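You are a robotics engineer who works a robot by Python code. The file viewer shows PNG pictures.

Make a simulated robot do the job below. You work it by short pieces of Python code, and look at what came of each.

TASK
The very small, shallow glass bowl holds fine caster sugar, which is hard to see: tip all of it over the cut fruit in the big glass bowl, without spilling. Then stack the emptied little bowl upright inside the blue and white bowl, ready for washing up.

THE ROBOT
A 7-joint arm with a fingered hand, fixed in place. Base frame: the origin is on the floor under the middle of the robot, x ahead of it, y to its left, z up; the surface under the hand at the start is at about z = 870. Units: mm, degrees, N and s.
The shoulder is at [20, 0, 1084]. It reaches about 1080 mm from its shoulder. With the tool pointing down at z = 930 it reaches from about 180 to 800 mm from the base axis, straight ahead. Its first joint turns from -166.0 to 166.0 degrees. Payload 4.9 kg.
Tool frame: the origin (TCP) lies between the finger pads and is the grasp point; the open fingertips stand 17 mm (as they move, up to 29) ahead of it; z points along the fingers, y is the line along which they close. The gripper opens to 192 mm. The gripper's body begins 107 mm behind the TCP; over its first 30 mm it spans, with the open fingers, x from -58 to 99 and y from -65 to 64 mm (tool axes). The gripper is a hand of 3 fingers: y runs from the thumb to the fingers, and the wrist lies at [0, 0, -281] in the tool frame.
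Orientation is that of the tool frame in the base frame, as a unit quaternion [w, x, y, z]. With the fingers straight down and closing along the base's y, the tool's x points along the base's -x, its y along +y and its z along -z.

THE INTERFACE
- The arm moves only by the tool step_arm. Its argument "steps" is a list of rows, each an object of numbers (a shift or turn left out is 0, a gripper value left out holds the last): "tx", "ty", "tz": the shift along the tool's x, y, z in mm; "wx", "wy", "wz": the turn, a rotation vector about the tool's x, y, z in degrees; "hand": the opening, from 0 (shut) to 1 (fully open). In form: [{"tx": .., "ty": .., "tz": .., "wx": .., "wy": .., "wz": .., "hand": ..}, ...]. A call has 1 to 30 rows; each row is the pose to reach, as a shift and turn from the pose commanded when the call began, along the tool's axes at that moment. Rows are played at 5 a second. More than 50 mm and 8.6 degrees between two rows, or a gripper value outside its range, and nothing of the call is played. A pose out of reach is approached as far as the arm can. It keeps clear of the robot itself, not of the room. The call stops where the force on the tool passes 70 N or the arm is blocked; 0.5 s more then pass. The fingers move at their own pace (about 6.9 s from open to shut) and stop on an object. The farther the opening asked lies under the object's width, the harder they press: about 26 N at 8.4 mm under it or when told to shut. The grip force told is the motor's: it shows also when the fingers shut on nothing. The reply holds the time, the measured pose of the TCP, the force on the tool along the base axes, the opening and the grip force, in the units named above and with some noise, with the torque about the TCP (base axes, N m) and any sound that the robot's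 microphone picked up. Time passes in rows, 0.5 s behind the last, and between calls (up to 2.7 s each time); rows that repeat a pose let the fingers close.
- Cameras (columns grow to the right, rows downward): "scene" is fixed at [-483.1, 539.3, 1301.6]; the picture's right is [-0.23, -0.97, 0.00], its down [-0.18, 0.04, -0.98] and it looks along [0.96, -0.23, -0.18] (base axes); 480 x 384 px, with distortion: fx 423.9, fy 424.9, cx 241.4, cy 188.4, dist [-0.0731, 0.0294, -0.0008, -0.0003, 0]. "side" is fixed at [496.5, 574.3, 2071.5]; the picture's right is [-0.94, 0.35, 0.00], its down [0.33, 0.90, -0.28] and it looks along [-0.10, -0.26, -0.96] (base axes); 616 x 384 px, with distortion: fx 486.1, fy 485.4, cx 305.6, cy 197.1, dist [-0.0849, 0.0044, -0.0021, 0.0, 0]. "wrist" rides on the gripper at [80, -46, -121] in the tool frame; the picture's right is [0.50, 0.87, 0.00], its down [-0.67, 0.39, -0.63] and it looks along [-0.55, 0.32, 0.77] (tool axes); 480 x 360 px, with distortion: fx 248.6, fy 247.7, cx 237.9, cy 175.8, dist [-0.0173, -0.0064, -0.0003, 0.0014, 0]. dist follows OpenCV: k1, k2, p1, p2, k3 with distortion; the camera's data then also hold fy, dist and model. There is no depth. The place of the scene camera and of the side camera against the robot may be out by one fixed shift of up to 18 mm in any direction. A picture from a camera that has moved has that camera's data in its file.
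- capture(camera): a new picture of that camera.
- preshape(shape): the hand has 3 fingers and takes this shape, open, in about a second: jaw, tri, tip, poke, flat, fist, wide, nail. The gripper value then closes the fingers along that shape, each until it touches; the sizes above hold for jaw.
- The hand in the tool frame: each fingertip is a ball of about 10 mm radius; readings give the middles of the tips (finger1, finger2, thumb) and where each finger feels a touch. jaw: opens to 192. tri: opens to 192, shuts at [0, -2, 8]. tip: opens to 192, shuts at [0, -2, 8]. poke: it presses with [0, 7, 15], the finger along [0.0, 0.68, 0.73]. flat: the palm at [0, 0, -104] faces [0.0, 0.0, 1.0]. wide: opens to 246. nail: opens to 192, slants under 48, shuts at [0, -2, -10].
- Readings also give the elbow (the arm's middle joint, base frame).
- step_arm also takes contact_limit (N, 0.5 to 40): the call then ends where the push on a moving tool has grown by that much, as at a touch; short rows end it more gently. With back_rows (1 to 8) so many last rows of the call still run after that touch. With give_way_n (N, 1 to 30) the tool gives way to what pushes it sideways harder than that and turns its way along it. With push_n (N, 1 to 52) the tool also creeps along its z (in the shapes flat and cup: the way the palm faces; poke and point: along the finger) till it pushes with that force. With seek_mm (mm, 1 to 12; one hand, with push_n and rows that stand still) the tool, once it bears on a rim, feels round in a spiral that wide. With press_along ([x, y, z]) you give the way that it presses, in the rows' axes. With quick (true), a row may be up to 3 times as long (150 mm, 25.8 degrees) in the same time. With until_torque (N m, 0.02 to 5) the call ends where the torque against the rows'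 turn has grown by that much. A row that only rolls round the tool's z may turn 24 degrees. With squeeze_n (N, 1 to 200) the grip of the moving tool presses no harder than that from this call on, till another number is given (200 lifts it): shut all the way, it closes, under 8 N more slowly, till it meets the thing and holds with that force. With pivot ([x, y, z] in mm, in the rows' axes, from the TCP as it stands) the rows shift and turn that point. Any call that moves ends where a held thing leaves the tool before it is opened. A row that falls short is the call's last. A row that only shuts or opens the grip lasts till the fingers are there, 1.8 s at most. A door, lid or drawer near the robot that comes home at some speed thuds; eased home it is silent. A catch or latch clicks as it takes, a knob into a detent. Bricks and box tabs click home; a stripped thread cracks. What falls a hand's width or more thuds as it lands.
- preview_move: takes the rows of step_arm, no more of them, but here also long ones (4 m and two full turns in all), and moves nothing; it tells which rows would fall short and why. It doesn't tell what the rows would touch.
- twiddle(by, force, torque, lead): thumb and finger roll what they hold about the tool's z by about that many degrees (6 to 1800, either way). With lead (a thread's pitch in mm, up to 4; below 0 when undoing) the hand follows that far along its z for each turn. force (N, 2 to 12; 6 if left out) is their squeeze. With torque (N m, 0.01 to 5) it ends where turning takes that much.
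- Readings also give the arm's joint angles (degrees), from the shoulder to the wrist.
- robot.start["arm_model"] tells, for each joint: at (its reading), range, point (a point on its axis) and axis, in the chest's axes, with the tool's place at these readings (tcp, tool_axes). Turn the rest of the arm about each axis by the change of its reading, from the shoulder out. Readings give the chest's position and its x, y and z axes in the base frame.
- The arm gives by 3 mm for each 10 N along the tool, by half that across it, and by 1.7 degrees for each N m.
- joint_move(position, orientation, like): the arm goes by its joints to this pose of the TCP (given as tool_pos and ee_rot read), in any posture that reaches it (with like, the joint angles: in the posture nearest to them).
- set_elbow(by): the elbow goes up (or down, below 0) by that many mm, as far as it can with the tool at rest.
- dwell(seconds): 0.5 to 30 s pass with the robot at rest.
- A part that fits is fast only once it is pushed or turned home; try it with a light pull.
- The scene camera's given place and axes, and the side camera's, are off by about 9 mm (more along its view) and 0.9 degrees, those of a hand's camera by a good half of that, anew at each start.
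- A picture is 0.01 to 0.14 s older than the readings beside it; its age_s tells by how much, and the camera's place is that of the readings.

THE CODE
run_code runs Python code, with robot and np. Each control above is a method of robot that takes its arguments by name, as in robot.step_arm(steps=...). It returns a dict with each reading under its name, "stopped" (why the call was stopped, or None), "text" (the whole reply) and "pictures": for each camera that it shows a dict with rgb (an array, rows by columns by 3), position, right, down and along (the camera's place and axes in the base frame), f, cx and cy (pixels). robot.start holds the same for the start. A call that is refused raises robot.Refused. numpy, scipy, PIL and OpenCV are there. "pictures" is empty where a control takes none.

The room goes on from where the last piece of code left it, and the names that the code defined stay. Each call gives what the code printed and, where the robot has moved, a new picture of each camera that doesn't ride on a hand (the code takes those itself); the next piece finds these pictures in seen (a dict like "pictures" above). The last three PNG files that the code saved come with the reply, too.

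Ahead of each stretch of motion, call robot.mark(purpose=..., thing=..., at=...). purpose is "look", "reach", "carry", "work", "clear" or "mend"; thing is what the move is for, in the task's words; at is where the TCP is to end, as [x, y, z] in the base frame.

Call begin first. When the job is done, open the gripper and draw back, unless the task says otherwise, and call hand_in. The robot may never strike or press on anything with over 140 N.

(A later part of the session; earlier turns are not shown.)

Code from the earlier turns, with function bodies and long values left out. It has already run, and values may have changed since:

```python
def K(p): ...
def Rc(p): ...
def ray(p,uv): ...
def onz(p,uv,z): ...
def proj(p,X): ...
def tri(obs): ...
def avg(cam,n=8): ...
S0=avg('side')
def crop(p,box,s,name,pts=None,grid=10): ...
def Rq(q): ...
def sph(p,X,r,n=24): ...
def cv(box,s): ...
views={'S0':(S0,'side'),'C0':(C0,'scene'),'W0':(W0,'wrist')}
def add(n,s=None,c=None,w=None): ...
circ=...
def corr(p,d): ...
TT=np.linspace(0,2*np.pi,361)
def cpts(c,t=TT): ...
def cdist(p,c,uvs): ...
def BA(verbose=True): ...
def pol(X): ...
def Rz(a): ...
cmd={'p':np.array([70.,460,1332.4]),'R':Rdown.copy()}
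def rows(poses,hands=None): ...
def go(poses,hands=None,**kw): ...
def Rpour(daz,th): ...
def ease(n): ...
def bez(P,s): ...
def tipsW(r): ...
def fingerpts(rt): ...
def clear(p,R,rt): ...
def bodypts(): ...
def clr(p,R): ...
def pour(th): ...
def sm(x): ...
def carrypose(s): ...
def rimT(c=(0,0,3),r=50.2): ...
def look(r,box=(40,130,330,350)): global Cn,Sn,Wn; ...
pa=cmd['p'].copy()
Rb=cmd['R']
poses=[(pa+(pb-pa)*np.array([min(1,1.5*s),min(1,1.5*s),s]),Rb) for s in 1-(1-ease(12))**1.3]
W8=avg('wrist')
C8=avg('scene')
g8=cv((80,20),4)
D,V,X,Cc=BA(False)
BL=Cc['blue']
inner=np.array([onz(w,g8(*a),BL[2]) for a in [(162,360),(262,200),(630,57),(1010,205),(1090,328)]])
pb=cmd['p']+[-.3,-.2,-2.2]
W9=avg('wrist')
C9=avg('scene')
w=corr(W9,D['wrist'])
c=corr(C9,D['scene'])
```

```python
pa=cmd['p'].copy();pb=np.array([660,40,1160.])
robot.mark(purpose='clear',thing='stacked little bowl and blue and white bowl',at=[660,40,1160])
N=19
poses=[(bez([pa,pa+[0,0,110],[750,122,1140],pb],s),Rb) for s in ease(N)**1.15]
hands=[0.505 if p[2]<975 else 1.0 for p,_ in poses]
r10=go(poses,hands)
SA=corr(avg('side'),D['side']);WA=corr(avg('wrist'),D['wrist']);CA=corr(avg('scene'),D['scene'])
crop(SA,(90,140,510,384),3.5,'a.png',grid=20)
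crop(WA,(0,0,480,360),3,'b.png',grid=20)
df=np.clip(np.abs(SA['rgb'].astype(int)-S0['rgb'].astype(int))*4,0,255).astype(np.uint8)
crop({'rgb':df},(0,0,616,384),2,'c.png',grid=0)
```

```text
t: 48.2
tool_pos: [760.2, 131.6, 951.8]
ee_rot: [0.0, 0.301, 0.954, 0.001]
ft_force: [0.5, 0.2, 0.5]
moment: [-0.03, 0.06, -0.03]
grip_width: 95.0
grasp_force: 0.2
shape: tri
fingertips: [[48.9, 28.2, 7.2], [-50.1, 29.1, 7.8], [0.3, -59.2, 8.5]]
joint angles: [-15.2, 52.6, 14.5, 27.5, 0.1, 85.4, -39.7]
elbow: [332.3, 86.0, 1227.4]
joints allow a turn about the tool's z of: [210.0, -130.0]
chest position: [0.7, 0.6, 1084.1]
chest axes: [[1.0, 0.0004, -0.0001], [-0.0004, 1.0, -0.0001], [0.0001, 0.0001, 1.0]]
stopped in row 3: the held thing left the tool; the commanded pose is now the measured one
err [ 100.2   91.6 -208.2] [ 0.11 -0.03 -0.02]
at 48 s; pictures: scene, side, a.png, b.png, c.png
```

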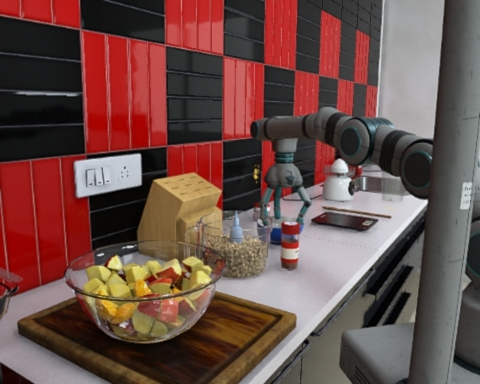

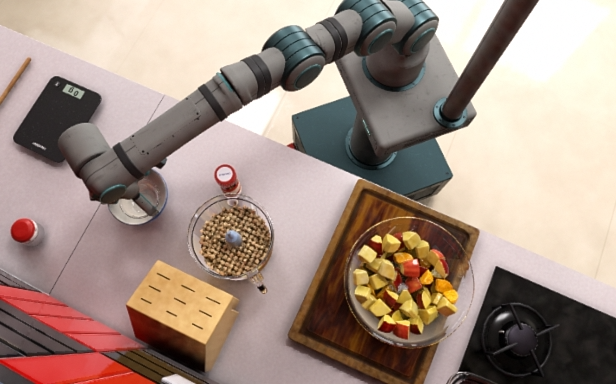

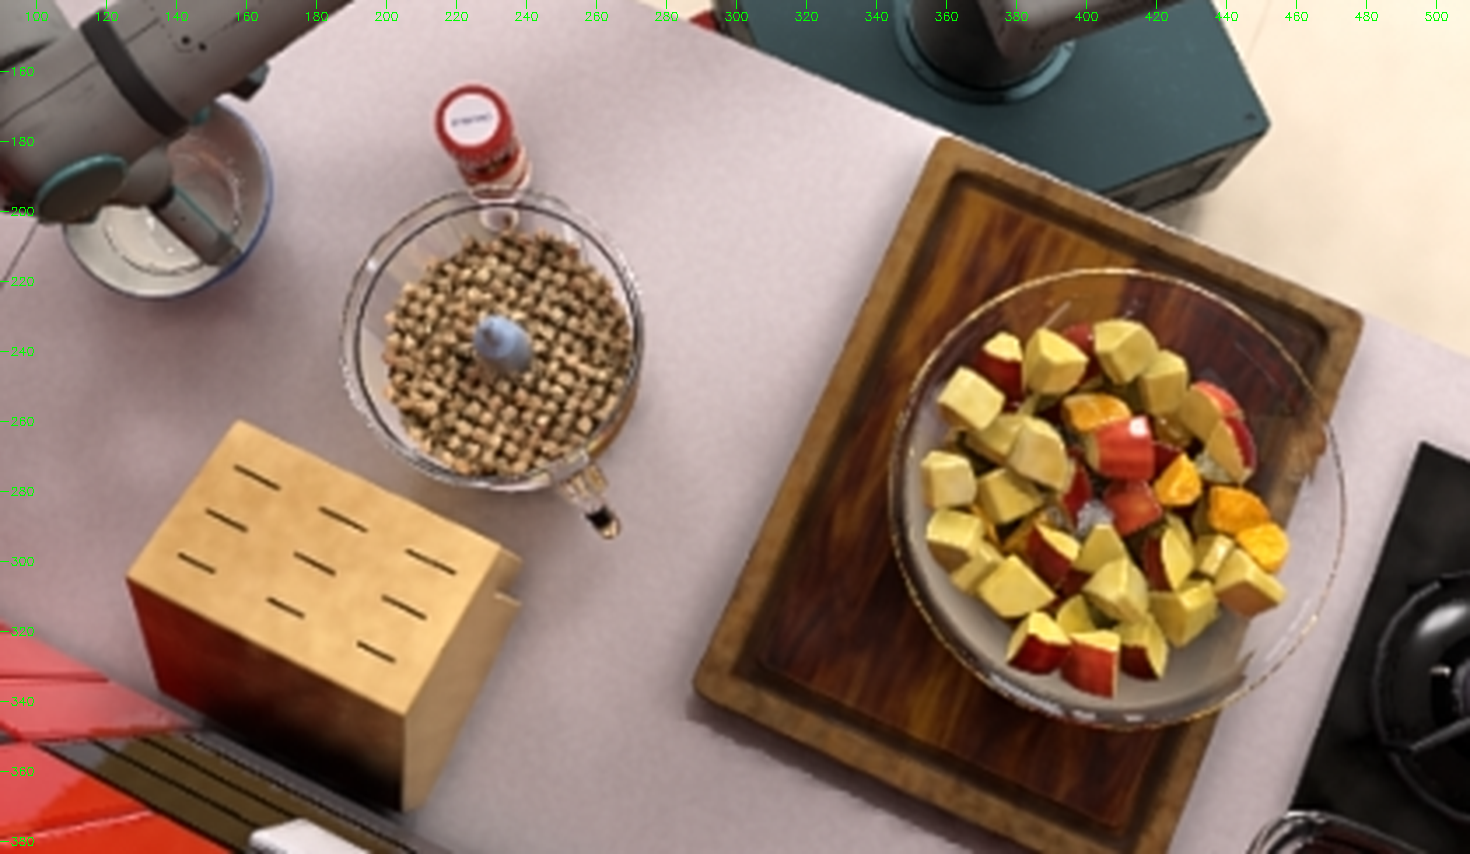

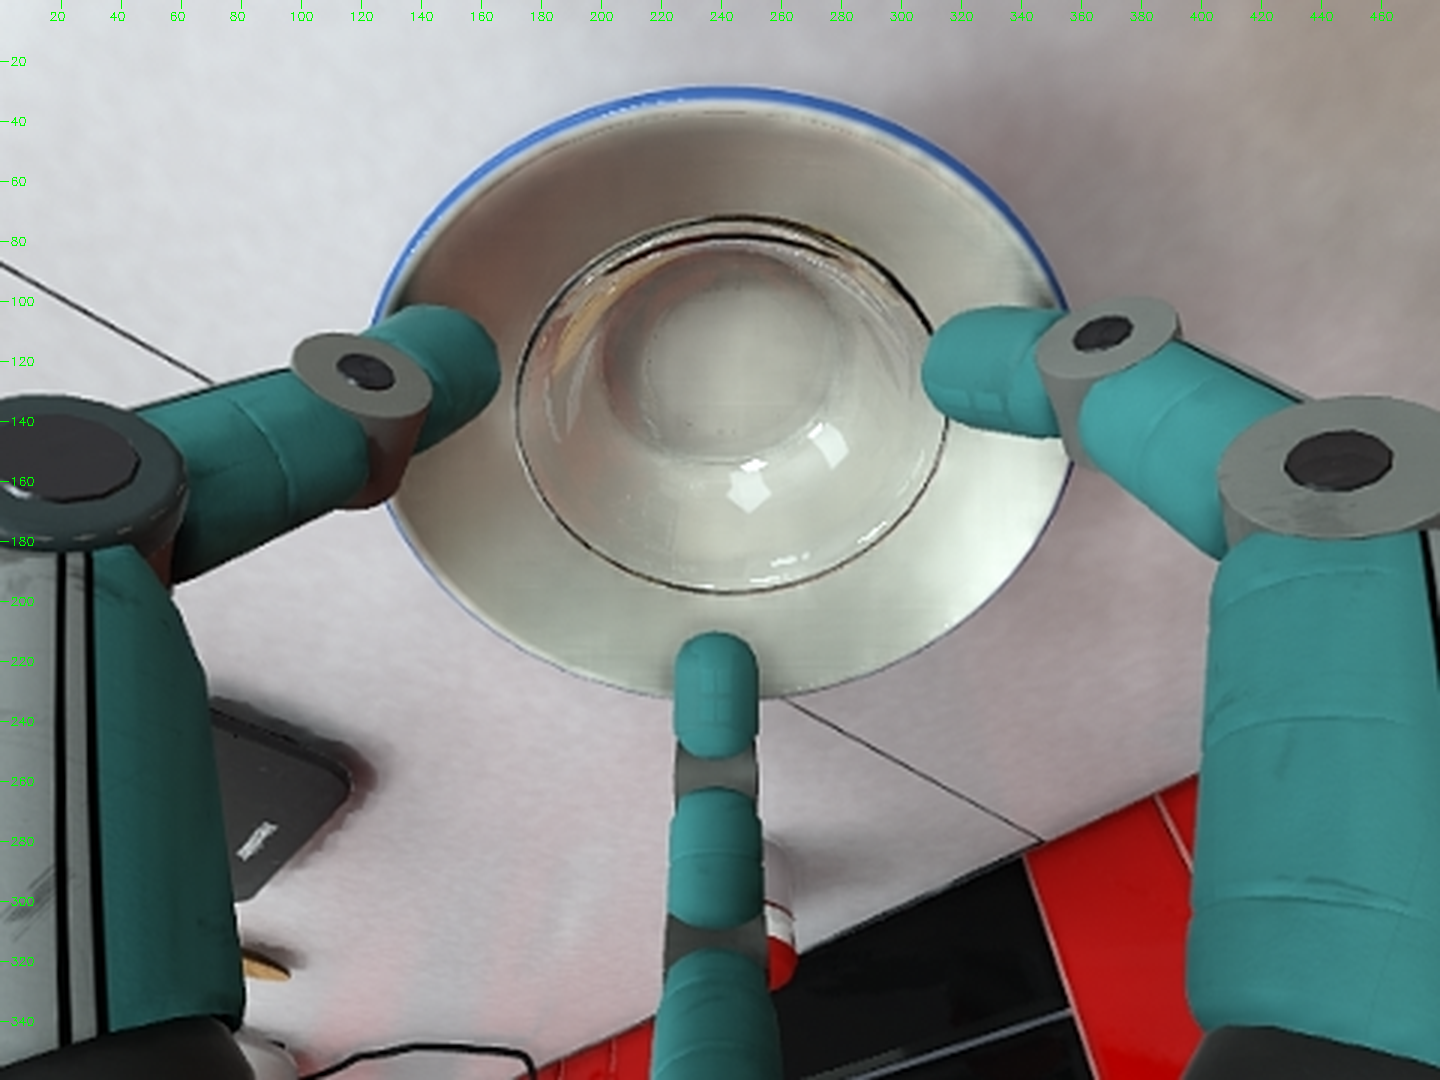

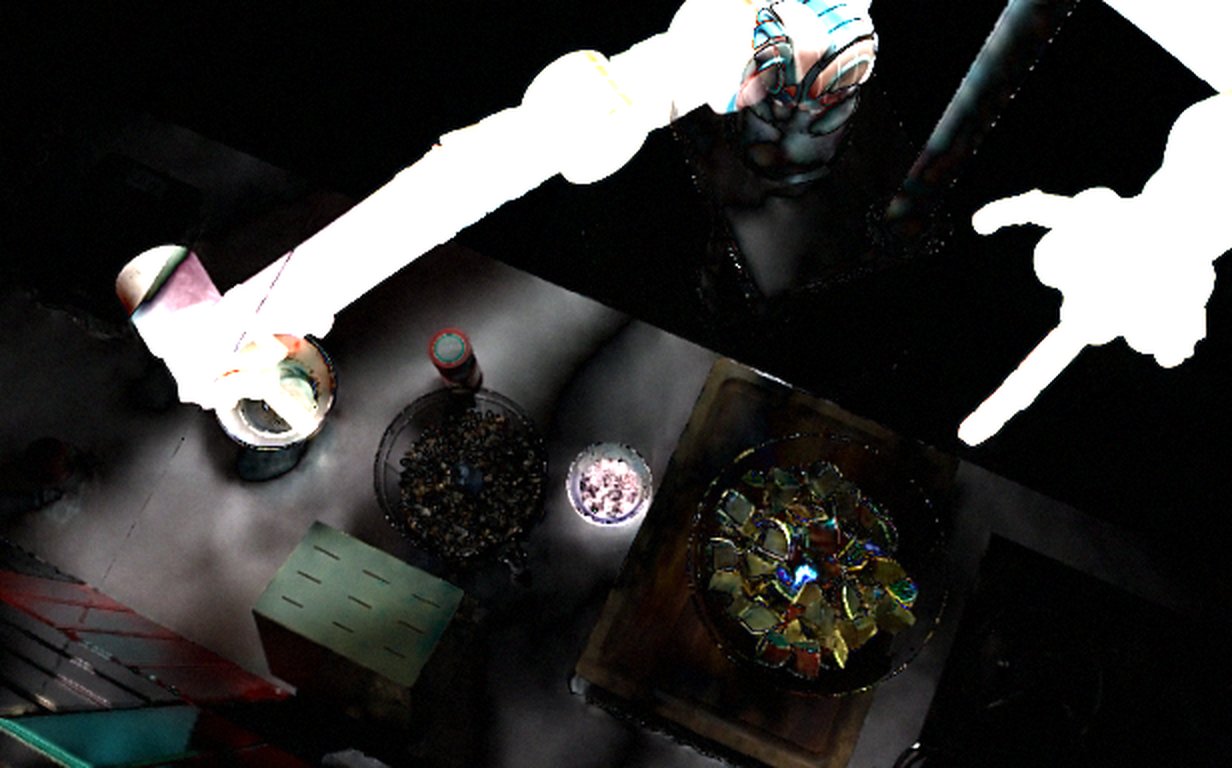

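```python
pa=cmd['p'].copy();pb=np.array([660,40,1160.]);Rb=cmd['R']
robot.mark(purpose='clear',thing='stacked little bowl and blue and white bowl',at=[660,40,1160])
poses=[(bez([pa,pa+[0,0,110],[750,122,1140],pb],s),Rb) for s in ease(19)]
hands=[0.505 if p[2]<968 else 1.0 for p,_ in poses]
r11=go(poses,hands)
SA=corr(avg('side'),D['side']);WA=corr(avg('wrist'),D['wrist']);CA=corr(avg('scene'),D['scene'])
crop(SA,(90,140,510,384),3.5,'a.png',grid=20)
crop(WA,(0,0,480,360),3,'b.png',proj(WA,cpts([BL[0]+1,BL[1]+3,920,50.3],TT[::10])),grid=20)
crop(CA,(0,150,330,384),4,'c.png',grid=20)
```

```text
t: 52.6
tool_pos: [659.9, 38.6, 1159.3]
ee_rot: [0.0, 0.301, 0.954, 0.001]
ft_force: [-0.3, 0.0, 0.4]
moment: [-0.02, 0.02, 0.0]
grip_width: 192.0
grasp_force: 0.1
shape: tri
fingertips: [[92.4, 52.9, 8.3], [-91.9, 52.3, 7.6], [0.8, -106.2, 7.7]]
joint angles: [-9.5, 27.8, 7.2, 50.7, 0.1, 94.4, -45.5]
elbow: [235.5, 35.2, 1369.4]
joints allow a turn about the tool's z of: [210.0, -120.0]
chest position: [0.7, 0.5, 1084.1]
chest axes: [[1.0, 0.0004, -0.0001], [-0.0004, 1.0, 0.0], [0.0001, 0.0, 1.0]]
err [-0.1 -1.4 -0.7] [0. 0. 0.]
at 53 s; pictures: scene, side, a.png, b.png, c.png
```

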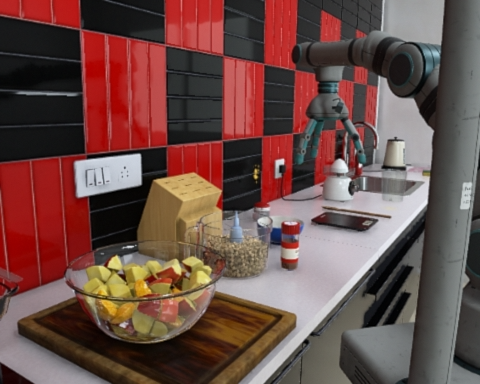

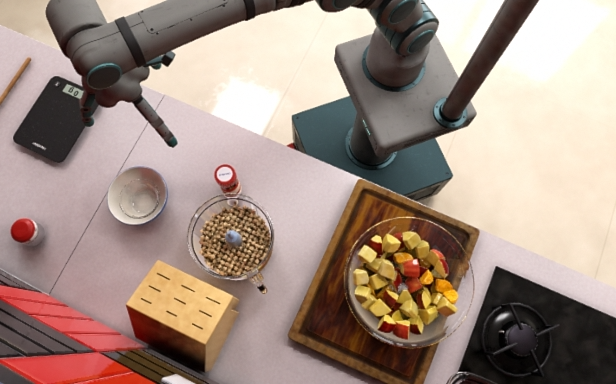

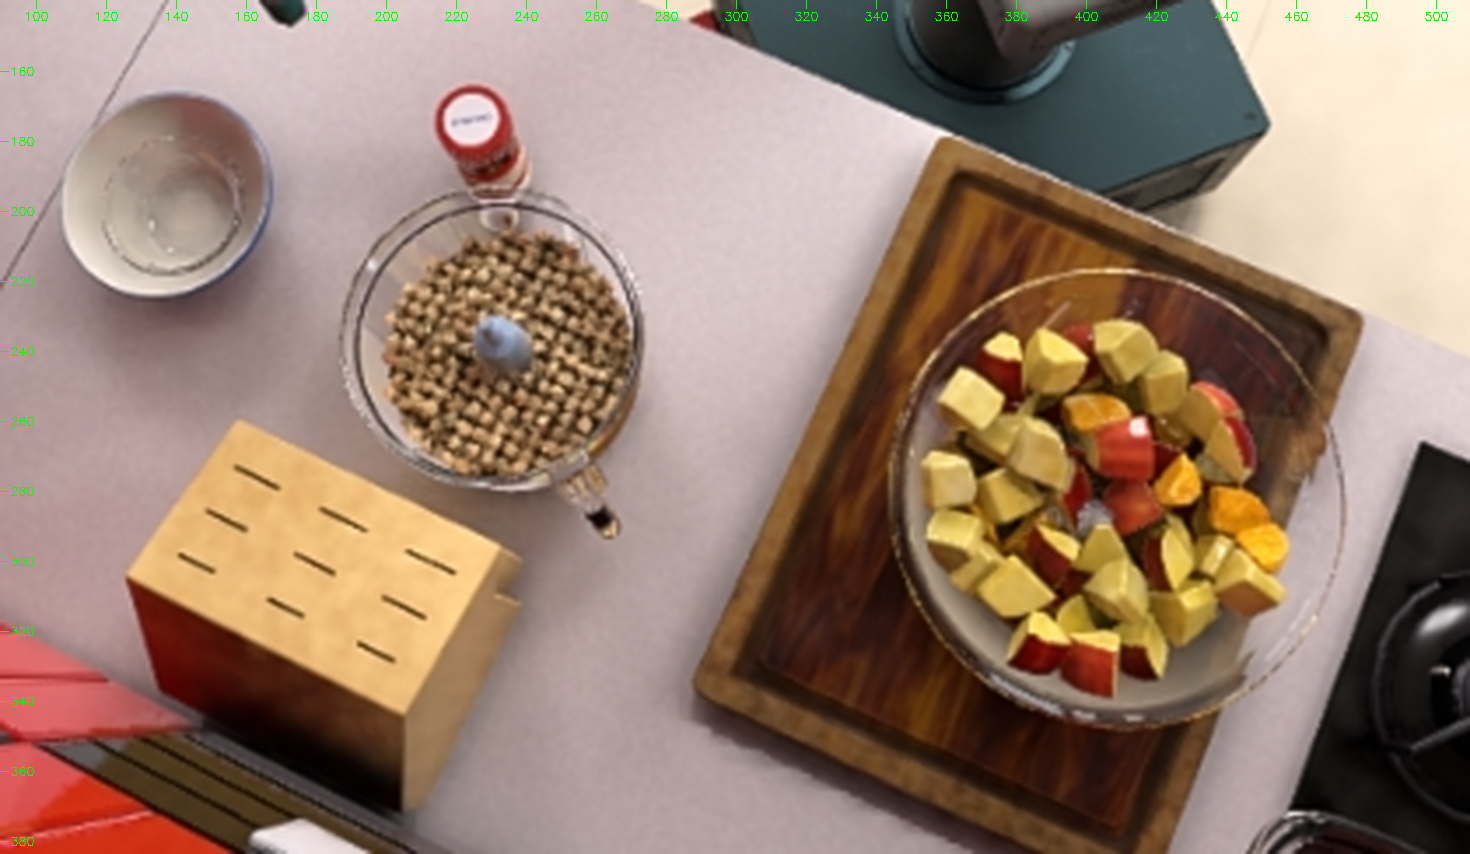

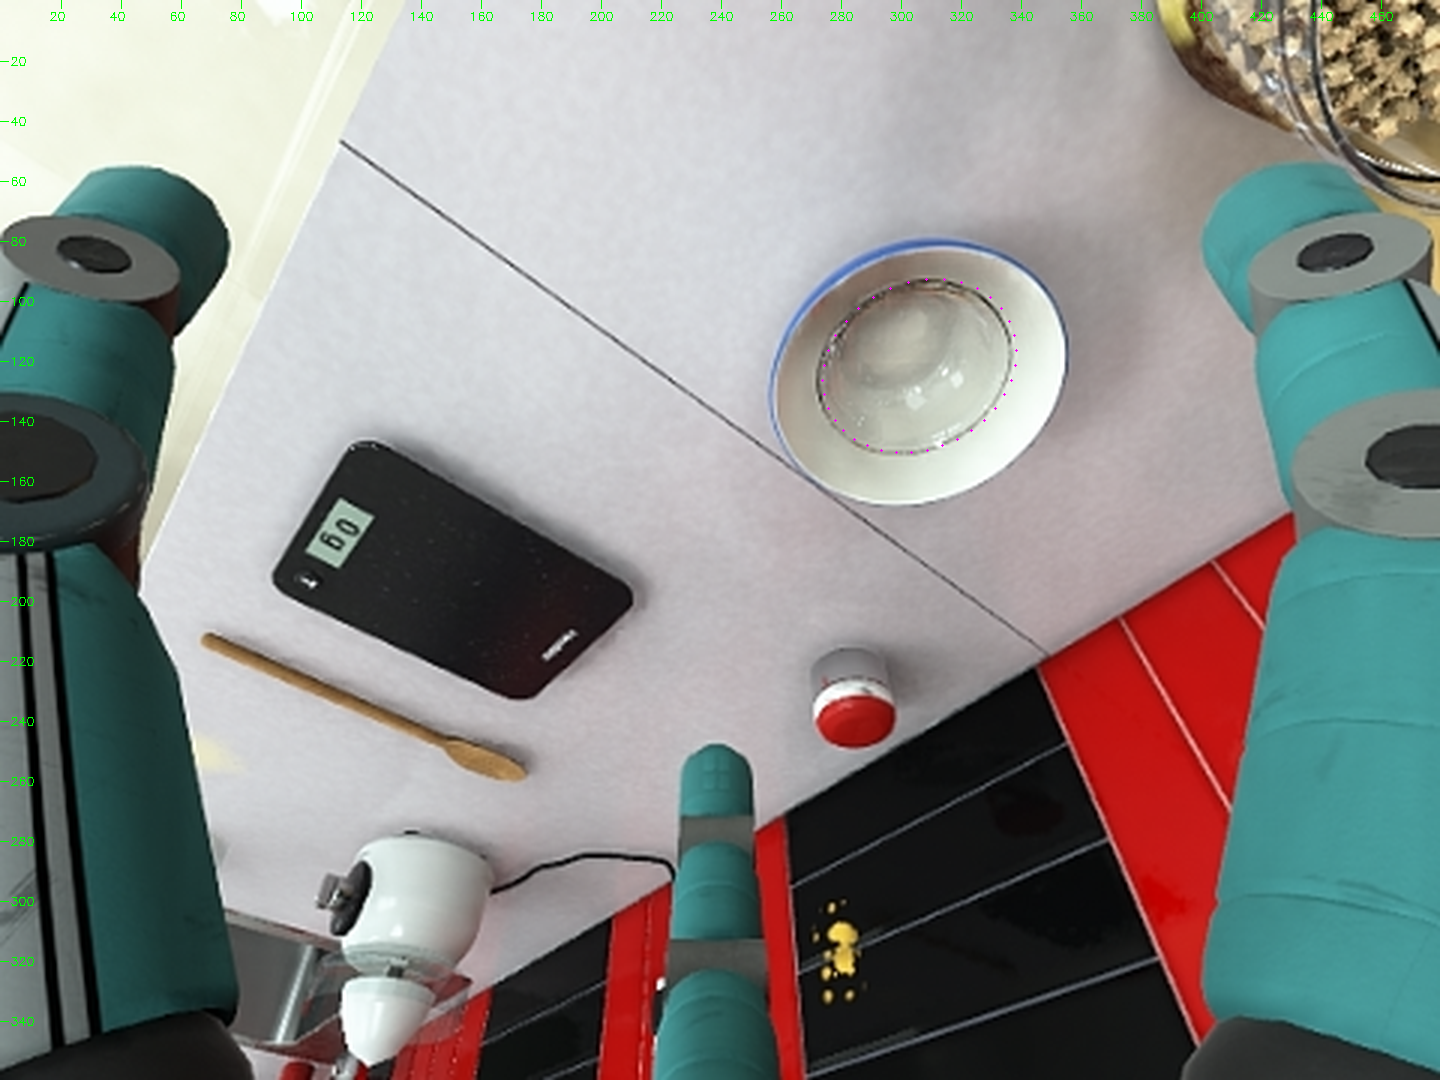

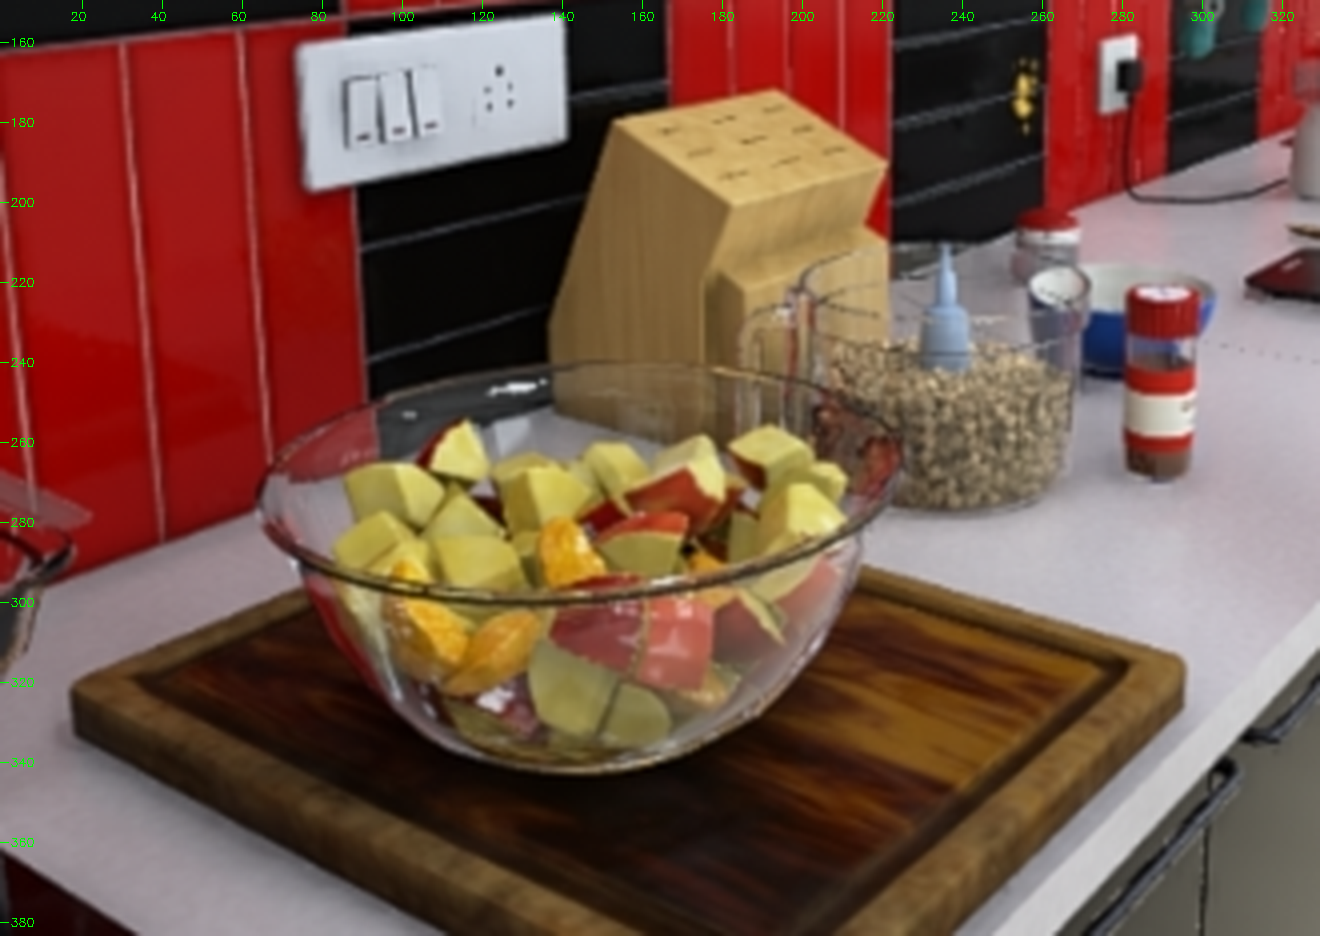

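Request:
hand_in()

```text
Handed in.
```

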